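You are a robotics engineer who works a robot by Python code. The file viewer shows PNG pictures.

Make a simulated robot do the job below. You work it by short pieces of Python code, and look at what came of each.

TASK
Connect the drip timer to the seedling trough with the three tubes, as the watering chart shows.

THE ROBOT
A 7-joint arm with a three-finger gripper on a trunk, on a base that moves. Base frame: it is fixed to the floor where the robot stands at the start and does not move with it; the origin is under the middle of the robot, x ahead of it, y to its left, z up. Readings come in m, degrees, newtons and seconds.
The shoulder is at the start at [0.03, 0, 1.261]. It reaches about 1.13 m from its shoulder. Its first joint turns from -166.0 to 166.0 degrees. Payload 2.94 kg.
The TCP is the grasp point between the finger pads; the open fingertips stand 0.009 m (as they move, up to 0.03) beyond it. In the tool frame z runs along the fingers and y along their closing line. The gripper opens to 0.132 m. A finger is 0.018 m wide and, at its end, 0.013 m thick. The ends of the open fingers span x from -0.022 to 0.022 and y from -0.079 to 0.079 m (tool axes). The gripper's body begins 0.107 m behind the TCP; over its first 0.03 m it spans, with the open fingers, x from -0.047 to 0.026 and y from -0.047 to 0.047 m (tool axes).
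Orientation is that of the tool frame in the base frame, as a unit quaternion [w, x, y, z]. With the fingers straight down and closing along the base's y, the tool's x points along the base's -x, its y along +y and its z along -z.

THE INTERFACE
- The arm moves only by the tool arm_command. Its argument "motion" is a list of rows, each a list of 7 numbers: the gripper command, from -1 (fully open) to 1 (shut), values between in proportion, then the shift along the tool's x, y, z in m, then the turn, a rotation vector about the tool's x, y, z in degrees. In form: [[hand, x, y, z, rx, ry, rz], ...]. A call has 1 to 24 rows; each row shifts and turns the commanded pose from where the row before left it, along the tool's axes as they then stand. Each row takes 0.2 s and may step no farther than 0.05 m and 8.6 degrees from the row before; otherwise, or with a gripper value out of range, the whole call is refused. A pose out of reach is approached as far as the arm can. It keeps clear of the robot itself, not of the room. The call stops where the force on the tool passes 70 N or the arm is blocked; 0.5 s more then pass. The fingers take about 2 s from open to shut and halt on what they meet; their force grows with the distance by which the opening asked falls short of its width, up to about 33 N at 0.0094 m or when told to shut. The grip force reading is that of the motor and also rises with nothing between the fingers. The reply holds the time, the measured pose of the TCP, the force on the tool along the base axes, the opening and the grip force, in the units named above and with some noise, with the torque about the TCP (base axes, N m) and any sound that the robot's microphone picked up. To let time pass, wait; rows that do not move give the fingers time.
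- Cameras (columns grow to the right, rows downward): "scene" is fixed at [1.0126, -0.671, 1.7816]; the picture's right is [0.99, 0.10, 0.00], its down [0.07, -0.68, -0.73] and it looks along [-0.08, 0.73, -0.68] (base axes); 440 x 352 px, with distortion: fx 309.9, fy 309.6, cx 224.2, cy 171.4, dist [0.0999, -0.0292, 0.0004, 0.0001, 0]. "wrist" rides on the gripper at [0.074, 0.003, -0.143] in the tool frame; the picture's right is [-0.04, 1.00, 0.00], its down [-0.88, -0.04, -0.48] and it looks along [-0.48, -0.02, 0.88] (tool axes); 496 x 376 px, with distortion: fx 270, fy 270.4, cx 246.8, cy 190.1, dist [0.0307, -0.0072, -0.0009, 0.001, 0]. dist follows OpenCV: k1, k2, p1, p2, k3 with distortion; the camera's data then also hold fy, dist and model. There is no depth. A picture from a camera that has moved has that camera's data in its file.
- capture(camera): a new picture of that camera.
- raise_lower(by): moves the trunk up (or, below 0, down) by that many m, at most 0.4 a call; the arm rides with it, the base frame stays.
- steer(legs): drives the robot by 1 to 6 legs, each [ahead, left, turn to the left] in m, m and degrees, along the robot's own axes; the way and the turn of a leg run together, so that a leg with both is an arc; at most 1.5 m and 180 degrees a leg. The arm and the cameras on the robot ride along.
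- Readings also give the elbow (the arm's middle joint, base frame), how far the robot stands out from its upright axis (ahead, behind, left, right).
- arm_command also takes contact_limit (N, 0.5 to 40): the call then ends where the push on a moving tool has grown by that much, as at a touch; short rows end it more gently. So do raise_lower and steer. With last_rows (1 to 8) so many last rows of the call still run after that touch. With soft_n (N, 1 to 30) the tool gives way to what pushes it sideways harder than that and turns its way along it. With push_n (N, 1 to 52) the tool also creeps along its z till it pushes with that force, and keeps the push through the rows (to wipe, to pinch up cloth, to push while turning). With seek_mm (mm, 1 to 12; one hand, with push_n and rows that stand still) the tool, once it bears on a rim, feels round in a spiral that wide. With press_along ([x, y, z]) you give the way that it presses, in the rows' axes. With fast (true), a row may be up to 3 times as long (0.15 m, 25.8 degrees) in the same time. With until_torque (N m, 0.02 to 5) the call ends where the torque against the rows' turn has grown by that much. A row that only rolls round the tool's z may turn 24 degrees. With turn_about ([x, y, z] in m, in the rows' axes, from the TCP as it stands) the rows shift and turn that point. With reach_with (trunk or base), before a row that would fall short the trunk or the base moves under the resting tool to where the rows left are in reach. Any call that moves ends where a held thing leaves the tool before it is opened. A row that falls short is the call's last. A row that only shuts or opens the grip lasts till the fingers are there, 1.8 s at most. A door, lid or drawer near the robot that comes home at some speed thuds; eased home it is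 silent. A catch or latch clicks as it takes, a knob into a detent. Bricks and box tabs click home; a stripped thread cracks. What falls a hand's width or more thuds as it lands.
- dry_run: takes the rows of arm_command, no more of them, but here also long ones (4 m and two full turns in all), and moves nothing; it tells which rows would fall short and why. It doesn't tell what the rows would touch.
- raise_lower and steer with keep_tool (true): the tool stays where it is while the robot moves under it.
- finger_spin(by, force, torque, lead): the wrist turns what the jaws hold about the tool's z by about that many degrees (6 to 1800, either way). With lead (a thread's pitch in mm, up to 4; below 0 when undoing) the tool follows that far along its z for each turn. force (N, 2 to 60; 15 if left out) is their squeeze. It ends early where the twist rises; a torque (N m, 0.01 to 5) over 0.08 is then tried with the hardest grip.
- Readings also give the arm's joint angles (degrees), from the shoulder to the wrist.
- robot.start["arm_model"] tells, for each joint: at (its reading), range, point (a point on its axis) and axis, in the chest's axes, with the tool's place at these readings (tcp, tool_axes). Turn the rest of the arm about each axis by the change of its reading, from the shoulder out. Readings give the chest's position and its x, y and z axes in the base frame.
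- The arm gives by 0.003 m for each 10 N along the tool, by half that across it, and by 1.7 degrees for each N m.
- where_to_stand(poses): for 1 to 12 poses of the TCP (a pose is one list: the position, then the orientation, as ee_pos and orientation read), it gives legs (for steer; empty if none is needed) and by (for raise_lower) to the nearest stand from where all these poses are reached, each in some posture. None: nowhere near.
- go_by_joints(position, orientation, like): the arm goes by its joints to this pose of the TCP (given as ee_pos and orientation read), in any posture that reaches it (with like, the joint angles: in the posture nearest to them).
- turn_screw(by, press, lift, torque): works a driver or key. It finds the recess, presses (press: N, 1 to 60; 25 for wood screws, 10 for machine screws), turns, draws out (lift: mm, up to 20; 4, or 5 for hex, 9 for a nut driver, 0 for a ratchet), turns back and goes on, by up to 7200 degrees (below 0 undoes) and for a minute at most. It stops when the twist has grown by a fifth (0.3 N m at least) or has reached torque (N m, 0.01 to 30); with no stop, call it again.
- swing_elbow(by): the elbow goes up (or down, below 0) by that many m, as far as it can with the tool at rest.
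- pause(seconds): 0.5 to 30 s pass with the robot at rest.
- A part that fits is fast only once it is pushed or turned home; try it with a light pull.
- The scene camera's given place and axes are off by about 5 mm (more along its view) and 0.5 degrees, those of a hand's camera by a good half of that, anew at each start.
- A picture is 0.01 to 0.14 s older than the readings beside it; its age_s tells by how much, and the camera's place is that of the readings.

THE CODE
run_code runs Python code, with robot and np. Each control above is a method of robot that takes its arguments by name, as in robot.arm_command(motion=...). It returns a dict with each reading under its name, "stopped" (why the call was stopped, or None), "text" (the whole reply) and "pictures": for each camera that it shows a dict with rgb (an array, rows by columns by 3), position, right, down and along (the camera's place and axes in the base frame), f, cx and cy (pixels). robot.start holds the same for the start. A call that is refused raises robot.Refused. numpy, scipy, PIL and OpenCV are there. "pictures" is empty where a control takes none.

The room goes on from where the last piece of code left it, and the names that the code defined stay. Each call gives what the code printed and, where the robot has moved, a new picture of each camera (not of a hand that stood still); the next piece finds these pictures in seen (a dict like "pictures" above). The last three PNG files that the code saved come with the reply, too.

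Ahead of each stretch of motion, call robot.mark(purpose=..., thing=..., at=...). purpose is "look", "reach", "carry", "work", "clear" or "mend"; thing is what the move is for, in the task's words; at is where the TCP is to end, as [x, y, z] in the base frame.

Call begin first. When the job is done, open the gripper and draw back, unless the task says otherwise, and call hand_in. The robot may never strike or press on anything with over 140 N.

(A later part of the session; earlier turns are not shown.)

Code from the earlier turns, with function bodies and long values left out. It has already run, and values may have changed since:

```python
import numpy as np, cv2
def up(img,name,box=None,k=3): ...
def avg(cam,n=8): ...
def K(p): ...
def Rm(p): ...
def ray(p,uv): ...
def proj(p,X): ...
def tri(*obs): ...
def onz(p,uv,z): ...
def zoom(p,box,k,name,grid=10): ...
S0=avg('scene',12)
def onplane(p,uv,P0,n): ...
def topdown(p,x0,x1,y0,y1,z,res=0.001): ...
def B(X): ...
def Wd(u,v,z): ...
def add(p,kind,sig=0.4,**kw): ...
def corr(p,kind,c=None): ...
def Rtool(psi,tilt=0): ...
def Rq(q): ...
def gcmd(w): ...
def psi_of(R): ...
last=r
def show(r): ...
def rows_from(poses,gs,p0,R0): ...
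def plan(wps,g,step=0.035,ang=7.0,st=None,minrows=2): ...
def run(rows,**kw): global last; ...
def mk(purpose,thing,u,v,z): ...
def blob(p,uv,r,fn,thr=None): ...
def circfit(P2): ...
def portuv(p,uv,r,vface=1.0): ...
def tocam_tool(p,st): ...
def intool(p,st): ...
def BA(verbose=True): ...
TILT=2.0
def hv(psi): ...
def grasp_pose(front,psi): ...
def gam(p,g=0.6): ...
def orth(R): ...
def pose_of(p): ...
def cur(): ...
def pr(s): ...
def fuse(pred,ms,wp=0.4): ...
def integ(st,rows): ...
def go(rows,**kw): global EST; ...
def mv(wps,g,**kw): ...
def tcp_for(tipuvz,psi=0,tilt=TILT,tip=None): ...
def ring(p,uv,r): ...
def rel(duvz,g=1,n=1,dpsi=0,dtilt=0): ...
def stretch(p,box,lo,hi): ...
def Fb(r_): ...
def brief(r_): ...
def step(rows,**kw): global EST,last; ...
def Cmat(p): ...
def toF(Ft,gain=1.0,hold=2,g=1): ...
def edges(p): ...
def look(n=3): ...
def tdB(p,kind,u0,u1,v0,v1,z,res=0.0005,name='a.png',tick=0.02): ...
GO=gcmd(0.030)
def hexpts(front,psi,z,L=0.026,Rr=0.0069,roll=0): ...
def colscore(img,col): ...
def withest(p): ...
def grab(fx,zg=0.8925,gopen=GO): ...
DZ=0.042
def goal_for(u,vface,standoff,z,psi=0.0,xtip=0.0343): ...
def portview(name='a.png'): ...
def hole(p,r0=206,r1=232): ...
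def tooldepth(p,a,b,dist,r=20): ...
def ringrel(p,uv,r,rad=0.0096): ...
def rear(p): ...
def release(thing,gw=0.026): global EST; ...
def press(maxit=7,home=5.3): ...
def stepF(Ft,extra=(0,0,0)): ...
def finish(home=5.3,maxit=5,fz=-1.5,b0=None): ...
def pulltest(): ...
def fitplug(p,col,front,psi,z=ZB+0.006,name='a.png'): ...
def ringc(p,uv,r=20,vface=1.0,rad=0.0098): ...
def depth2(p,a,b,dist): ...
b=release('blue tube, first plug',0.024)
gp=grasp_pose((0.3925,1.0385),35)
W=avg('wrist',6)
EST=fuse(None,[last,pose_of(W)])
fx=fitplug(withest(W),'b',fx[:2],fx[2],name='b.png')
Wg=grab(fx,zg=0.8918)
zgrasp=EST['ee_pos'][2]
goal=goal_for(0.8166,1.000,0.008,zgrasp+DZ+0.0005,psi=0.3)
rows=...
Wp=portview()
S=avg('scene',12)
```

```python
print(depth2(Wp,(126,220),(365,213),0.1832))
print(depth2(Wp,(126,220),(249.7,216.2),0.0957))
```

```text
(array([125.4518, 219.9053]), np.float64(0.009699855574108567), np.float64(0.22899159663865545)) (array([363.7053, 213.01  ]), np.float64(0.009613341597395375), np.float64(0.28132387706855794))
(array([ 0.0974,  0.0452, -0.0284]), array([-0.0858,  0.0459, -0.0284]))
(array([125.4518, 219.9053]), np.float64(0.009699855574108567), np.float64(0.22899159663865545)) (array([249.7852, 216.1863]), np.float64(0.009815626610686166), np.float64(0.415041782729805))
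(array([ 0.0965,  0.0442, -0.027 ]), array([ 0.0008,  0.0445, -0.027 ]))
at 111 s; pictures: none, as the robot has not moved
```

```python
mk('work','blue tube, second plug, into the SHORT outlet',0.8166,0.974,0.936)
go(rel((0.0006,0.002,0))+rel((0,0.012,0),n=4),contact_limit=4)
Wp=portview('c.png');f,r_=edges(Wp);b0=rear(Wp);print(f,b0,r_-f)
ok=False
if last['stopped'] and r_-f<12.0:
    p=stepF((0,-12,0.5))
    ok=finish(home=5.3,fz=0,b0=b0) if rear(p)>b0-1.5 else False
    print(ok);Wp=portview('b.png')
    if ok: print(pulltest())
Wp=portview()
```

```text
t 112.4 uvz [0.8161 0.9659 0.9351] psi -0.0 z [-0.0068  0.0451 -0.999 ] F [-0.9  1.8  0.7] T [0.05 0.03 0.03] open 0.014 grip 33.3 stopped stopped in row 5: the force on the tool changed by as much as was asked; the commanded pose now lies on the row's line, as far along as the tool got
    joint angles: [17.9, 36.1, 29.7, 73.6, 1.9, 37.8, -20.1] | joints allow a turn about the tool's z of: [190.0, -150.0] | stopped in row 5: the force on the tool changed by as much as was asked; the commanded pose now lies on the row's line, as far along as the tool got
TCP [0.8157 0.9658 0.9359] psi 0.05 z [-0.0059  0.0438 -0.999 ]
203.42 168.35 10.410000000000025
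t 112.9 [0.8155 0.9675 0.9363] F [ 1.1 -7.4 -2.8] T [-0.31 -0.01 -0.02] 0.014 []
   front 203.24 rear 168.31 diff 9.59
t 113.5 [0.8164 0.9666 0.937 ] F [  0.5 -10.8  -1.3] T [-0.34  0.   -0.01] 0.014 []
   front 203.44 rear 168.4 diff 7.50
t 114.2 [0.8153 0.9729 0.9372] F [-1.8 -9.8 -2.5] T [-0.33  0.09  0.03] 0.014 []
   front 202.66 rear 168.44 diff 3.40
t 114.5 [0.8153 0.9731 0.9374] F [ -2.2 -12.2  -4.4] T [-0.45  0.04  0.04] 0.014 []
   front 202.68 rear 168.44 diff 3.25
t 114.9 [0.8153 0.9732 0.9375] F [ -1.  -16.6  -2.8] T [-0.46  0.01  0.02] 0.014 []
   front 202.58 rear 168.39 diff 3.26
True
t 115.4 [0.816  0.9715 0.9363] F [ 1.6 -2.8  1.5] T [ 0.04 -0.01 -0.03] 0.014 []
t 116.1 [0.816  0.9713 0.936 ] F [ 1.   6.  -0.5] T [ 0.13 -0.02 -0.01] 0.014 []
   front 202.71 ring 206.61 was 205.81 diff 3.90
True
at 116 s; pictures: scene, wrist, c.png, b.png, a.png
```

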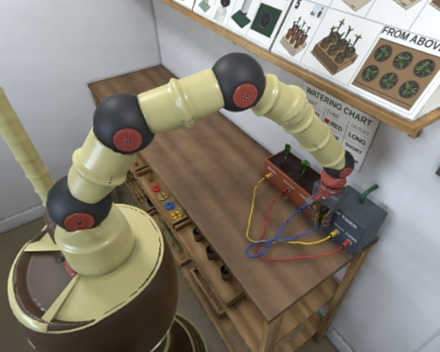

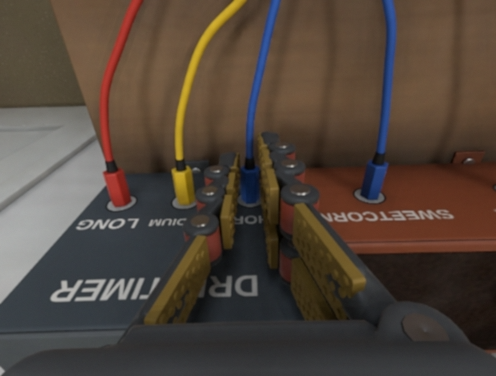

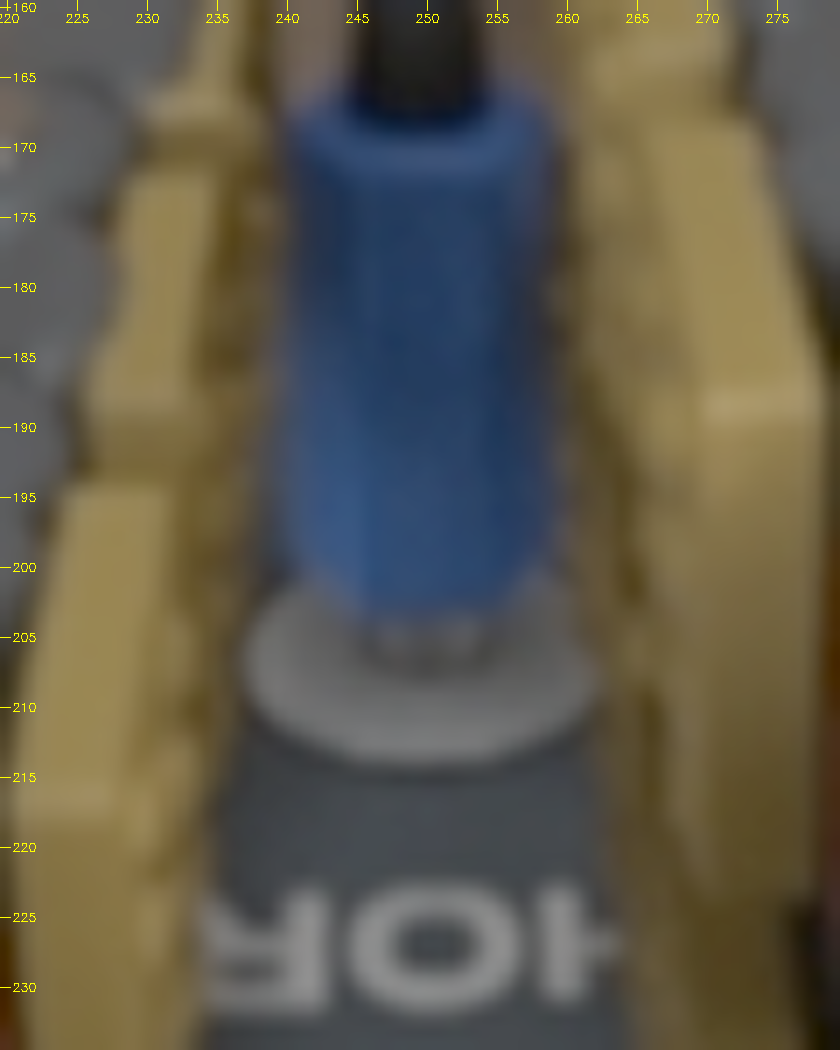

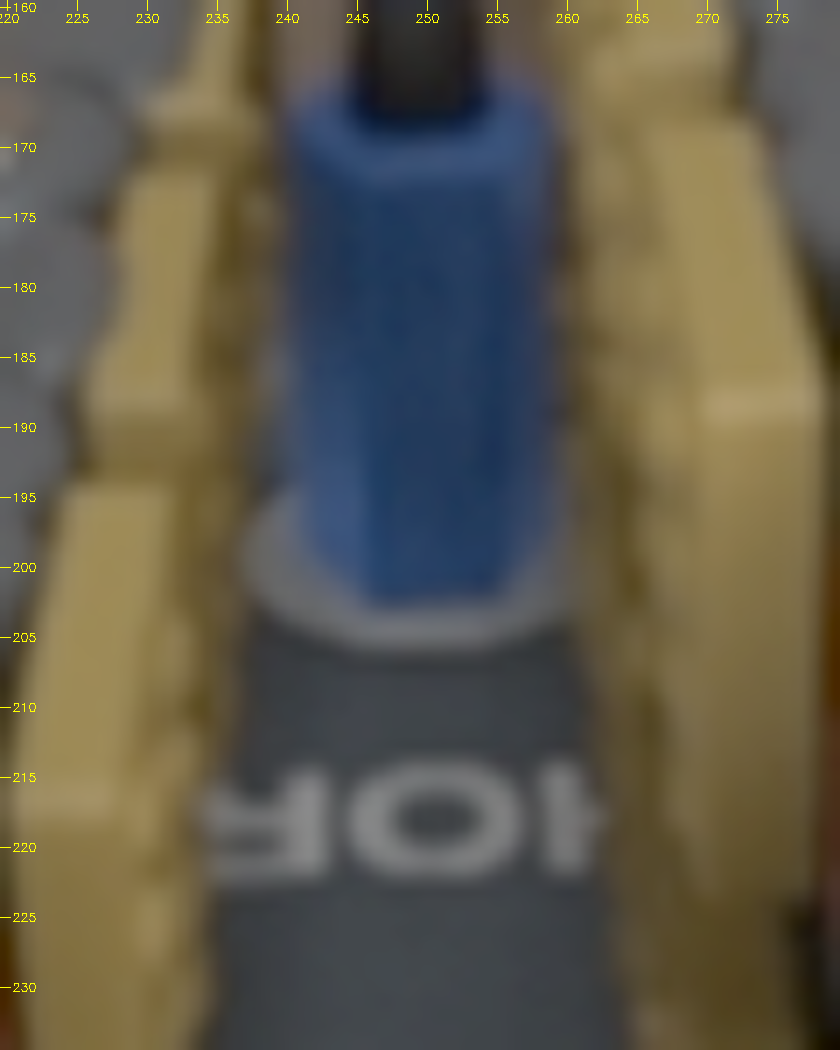

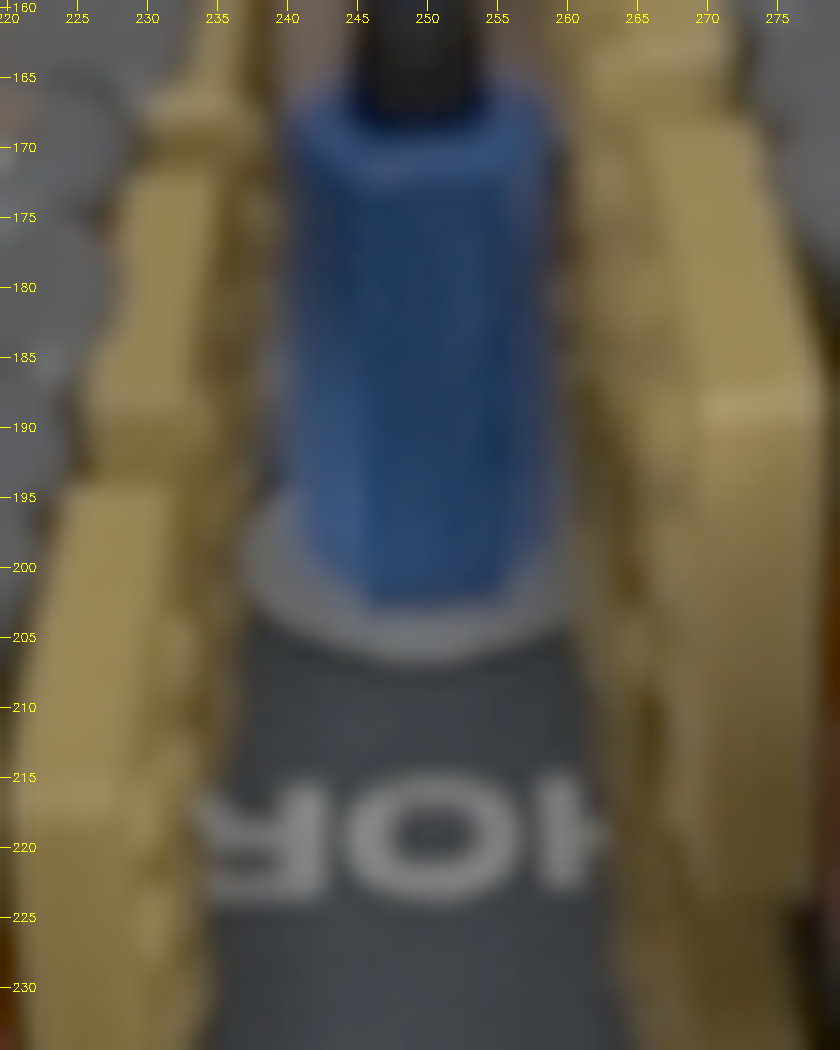

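```python
b=release('blue tube, second plug',0.026)
Wr=avg('wrist',16)
zoom(gam(Wr),(95,145,275,220),8,'a.png',5)
zoom(gam(Wr),(345,140,405,215),12,'b.png',5)
# rectify on the plane of the plugs' top faces
tdB(Wr,'w',0.70,0.935,0.945,1.015,0.9092+0.006,res=0.00016,tick=0.01,name='c.png')
```

```text
t 117.8 uvz [0.8155 0.9712 0.9372] psi -0.0 z [-0.0061  0.047  -0.9989] F [0.2 0.7 0. ] T [0.02 0.04 0.  ] open 0.0267 grip 0.0 stopped None
    mean force: [0.22, 0.27, -0.37] | joint angles: [17.7, 36.7, 29.4, 72.9, 2.0, 38.2, -19.9] | joints allow a turn about the tool's z of: [190.0, -150.0]
TCP [0.8155 0.9706 0.9369] psi -0.00 z [-0.0056  0.0474 -0.9989]
at 118 s; pictures: scene, wrist, a.png, b.png, c.png
```

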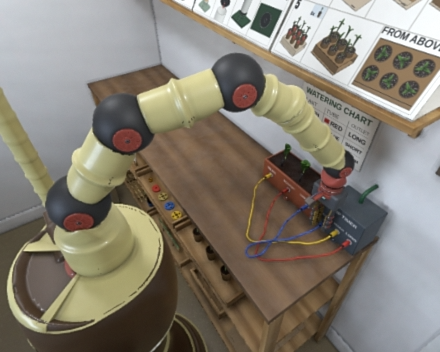

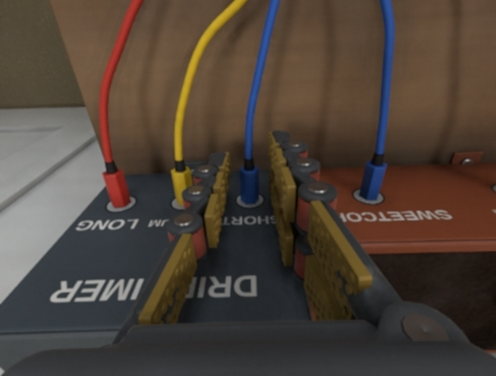

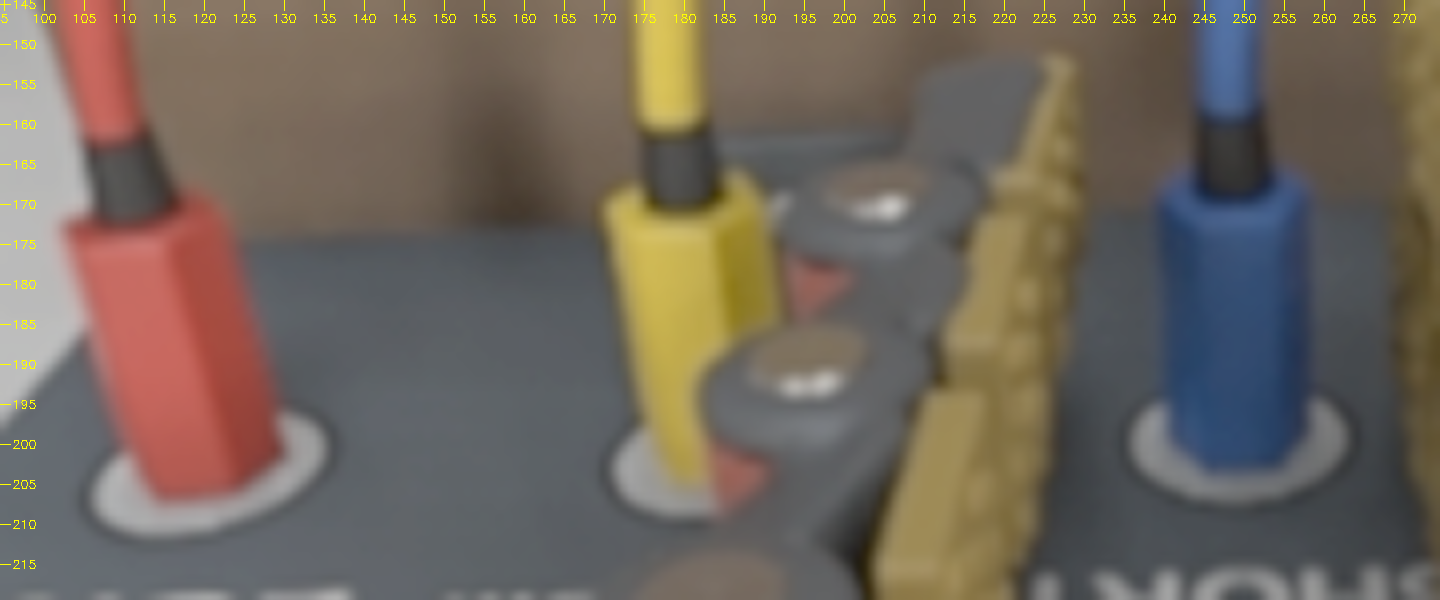

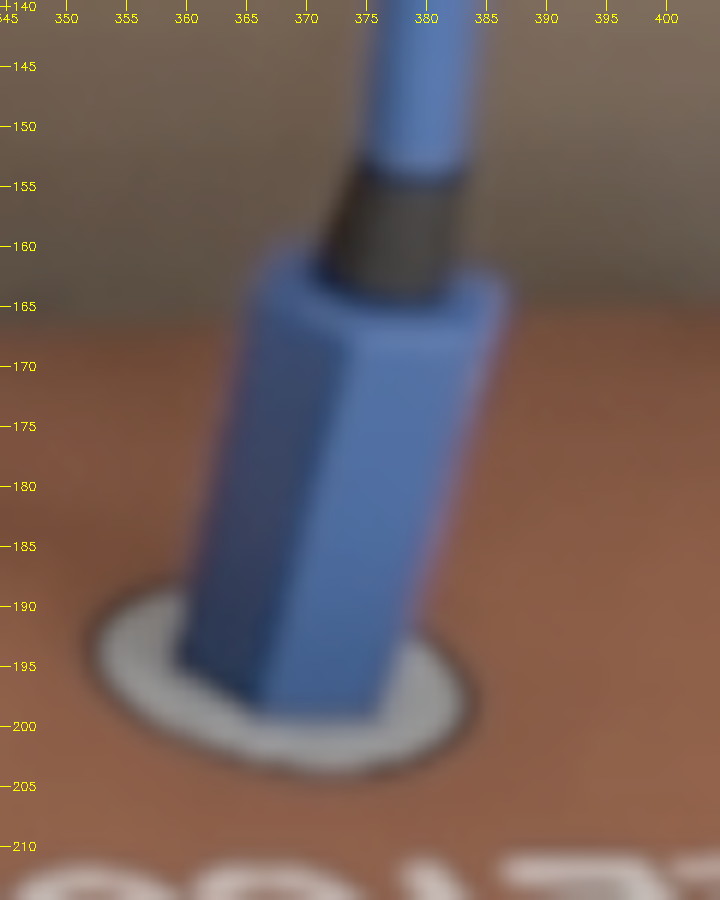

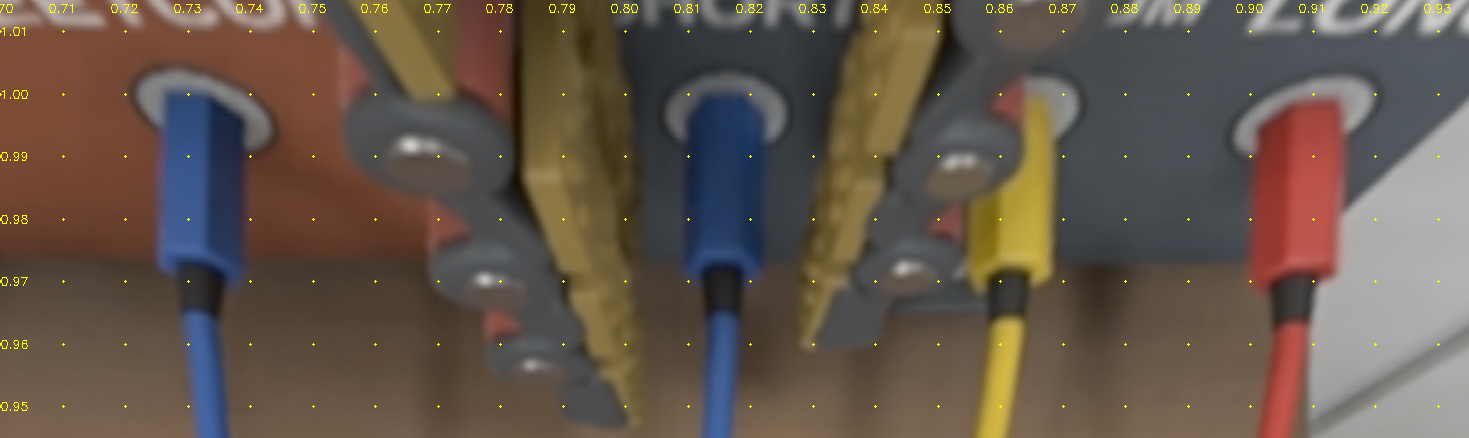

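```python
mk('clear','blue tube, second plug',0.76,0.83,1.09)
mv([(b[0],b[1]-0.012,b[2]+0.03,0,TILT),(0.80,0.91,1.02,0,TILT),(0.76,0.83,1.09,0,TILT)],lambda s: gcmd(0.026) if s<0.3 else -1,step=0.03)
Wf=avg('wrist',8);Sf=avg('scene',12)
up(np.ascontiguousarray(gam(Wf,0.8)['rgb'][::-1,::-1]),'a.png',None,3)
zoom(gam(Sf,0.85),(225,130,395,285),8,'b.png',0)
for n,uv in(('timer corner',(352,255)),): pass
d=np.abs(Sf['rgb'].astype(int)-S0['rgb'].astype(int)).max(2).clip(0,80)*3
up(d.astype(np.uint8),'c.png',None,3)
```

```text
t 120.6 uvz [0.7597 0.829  1.0886] psi -0.0 z [-0.003   0.0267 -0.9996] F [ 0.  -0.1  0. ] T [-0.01 -0.02 -0.01] open 0.1324 grip 0.0 stopped None
    joint angles: [16.5, 6.9, 31.5, 98.3, 1.0, 41.6, -17.9] | joints allow a turn about the tool's z of: [190.0, -150.0]
TCP [0.7597 0.8291 1.0893] psi 0.03 z [-0.0016  0.0277 -0.9996]
at 121 s; pictures: scene, wrist, a.png, b.png, c.png
```

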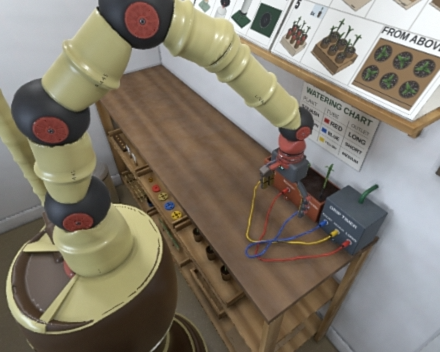

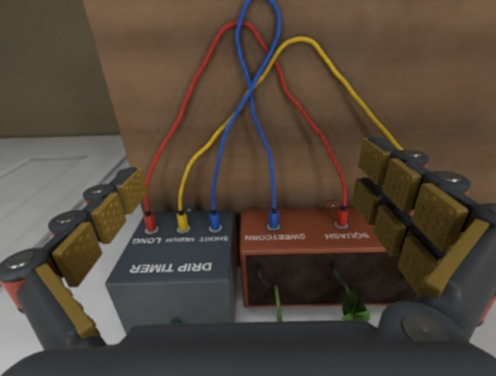

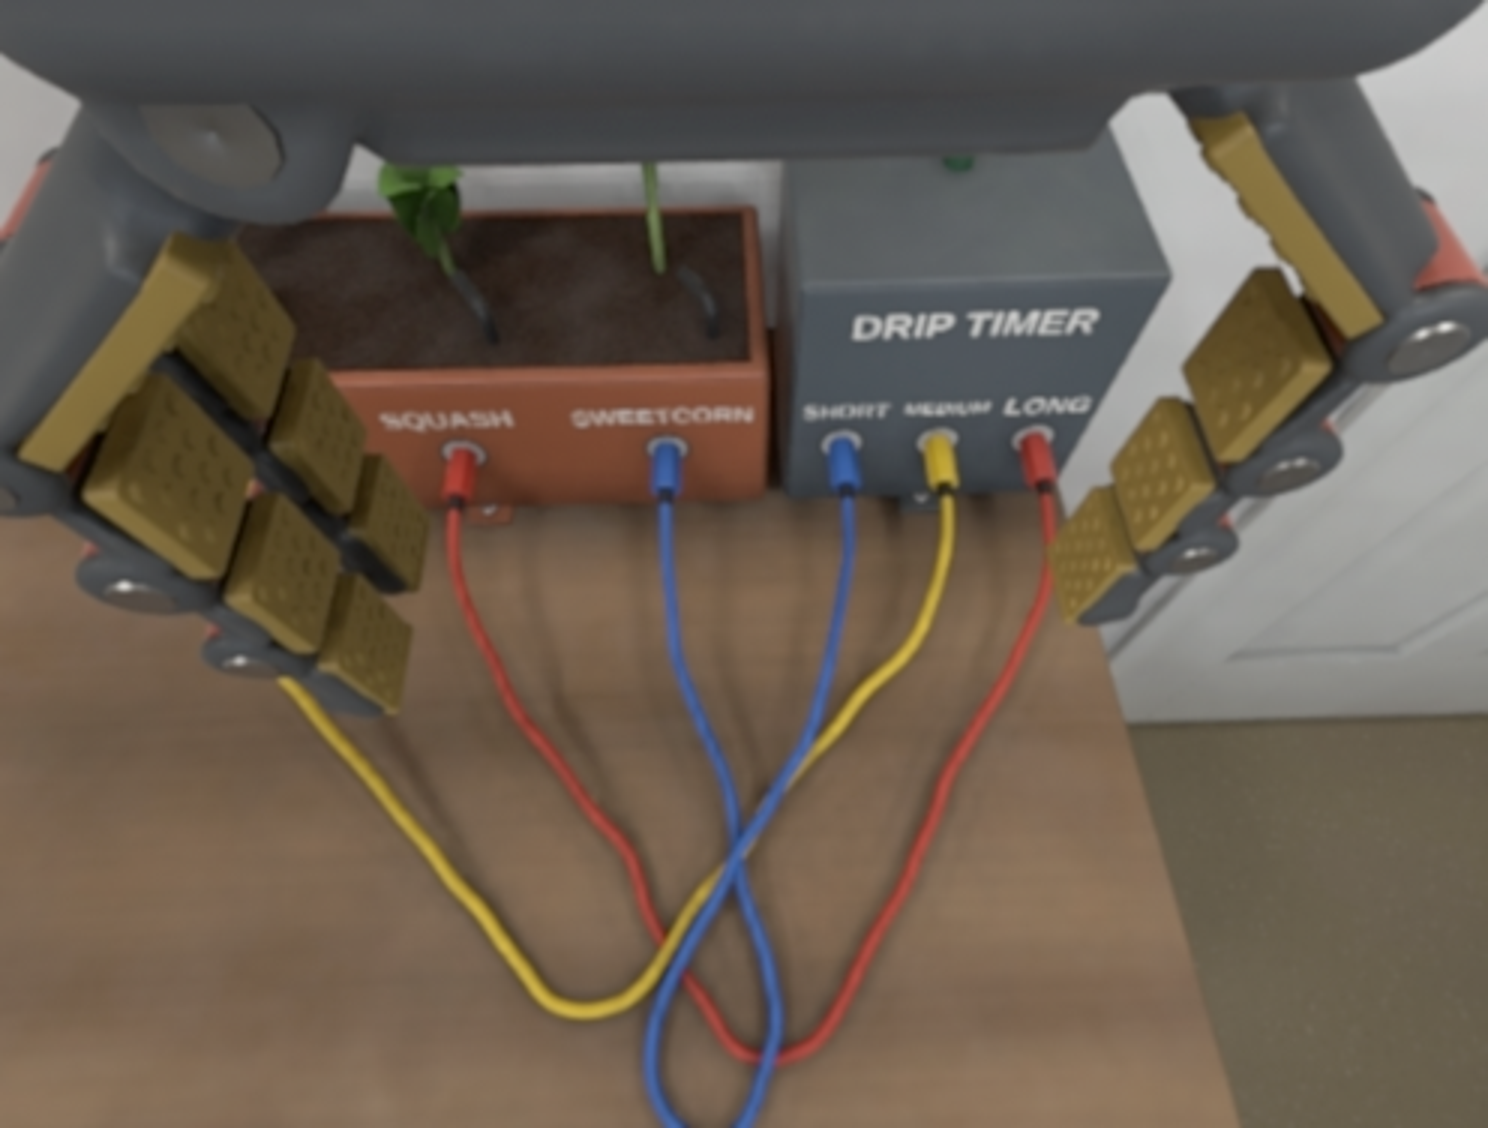

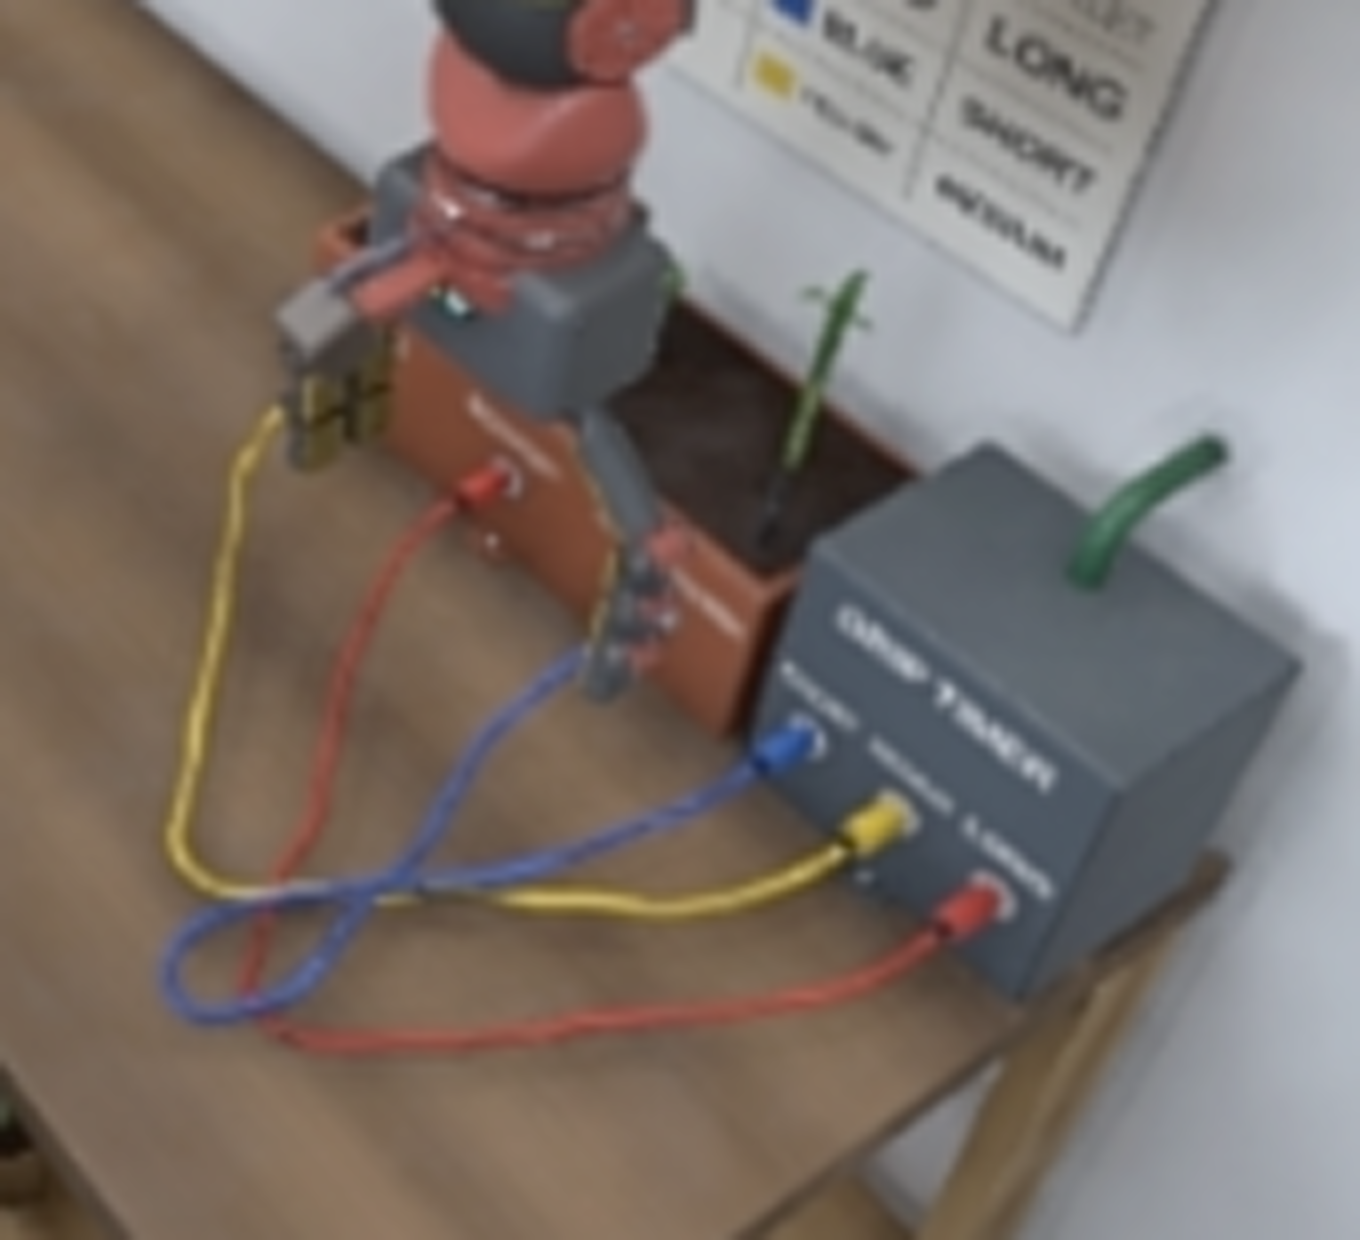

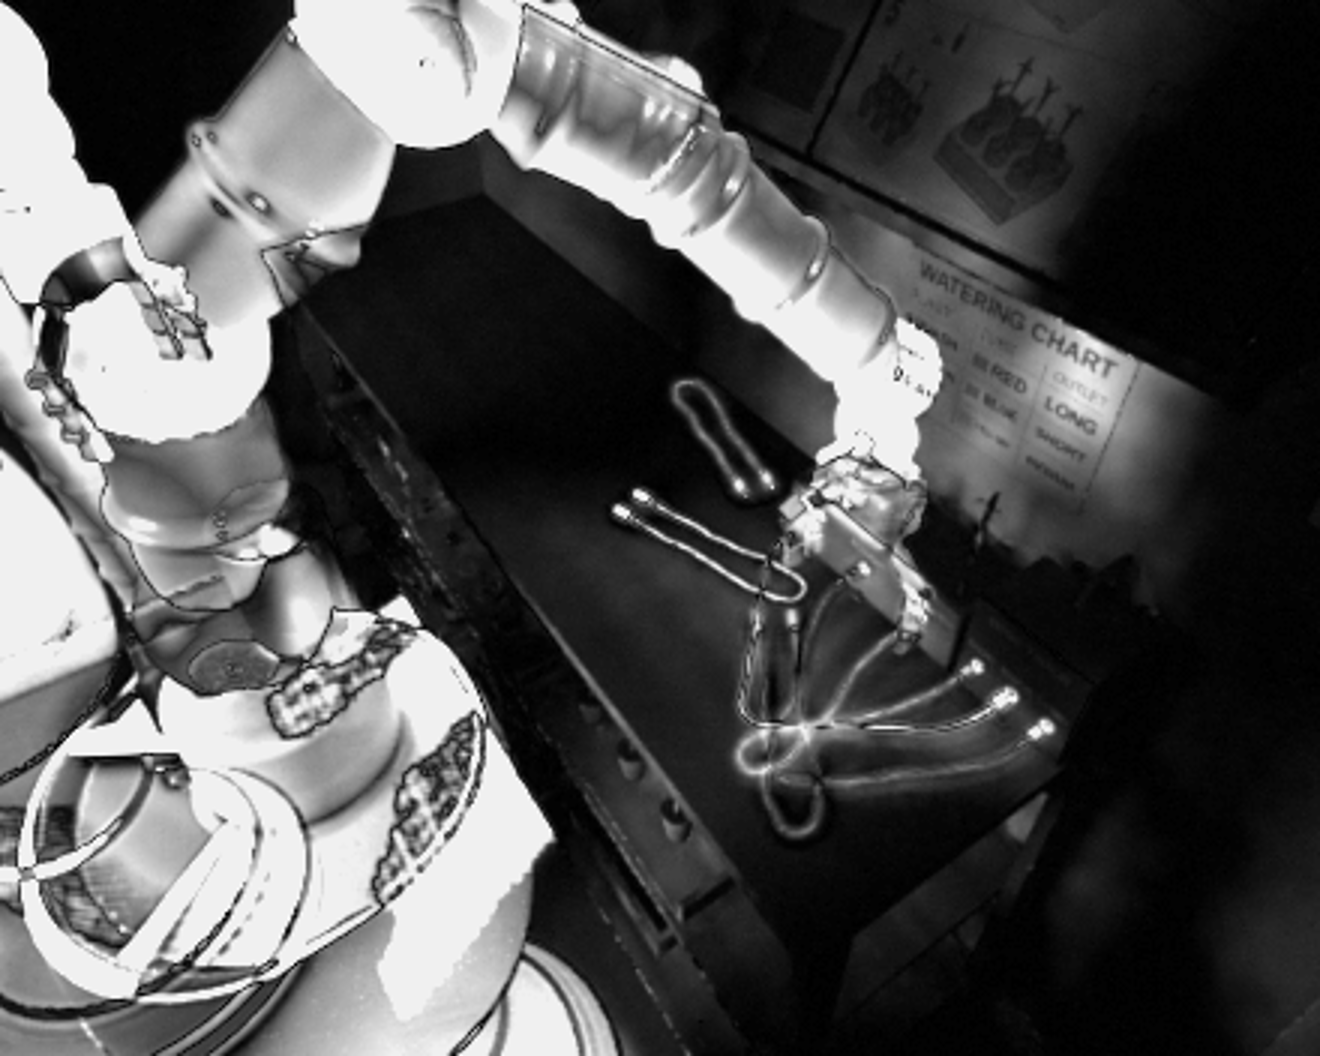

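Request:
hand_in()

```text
Handed in.
```

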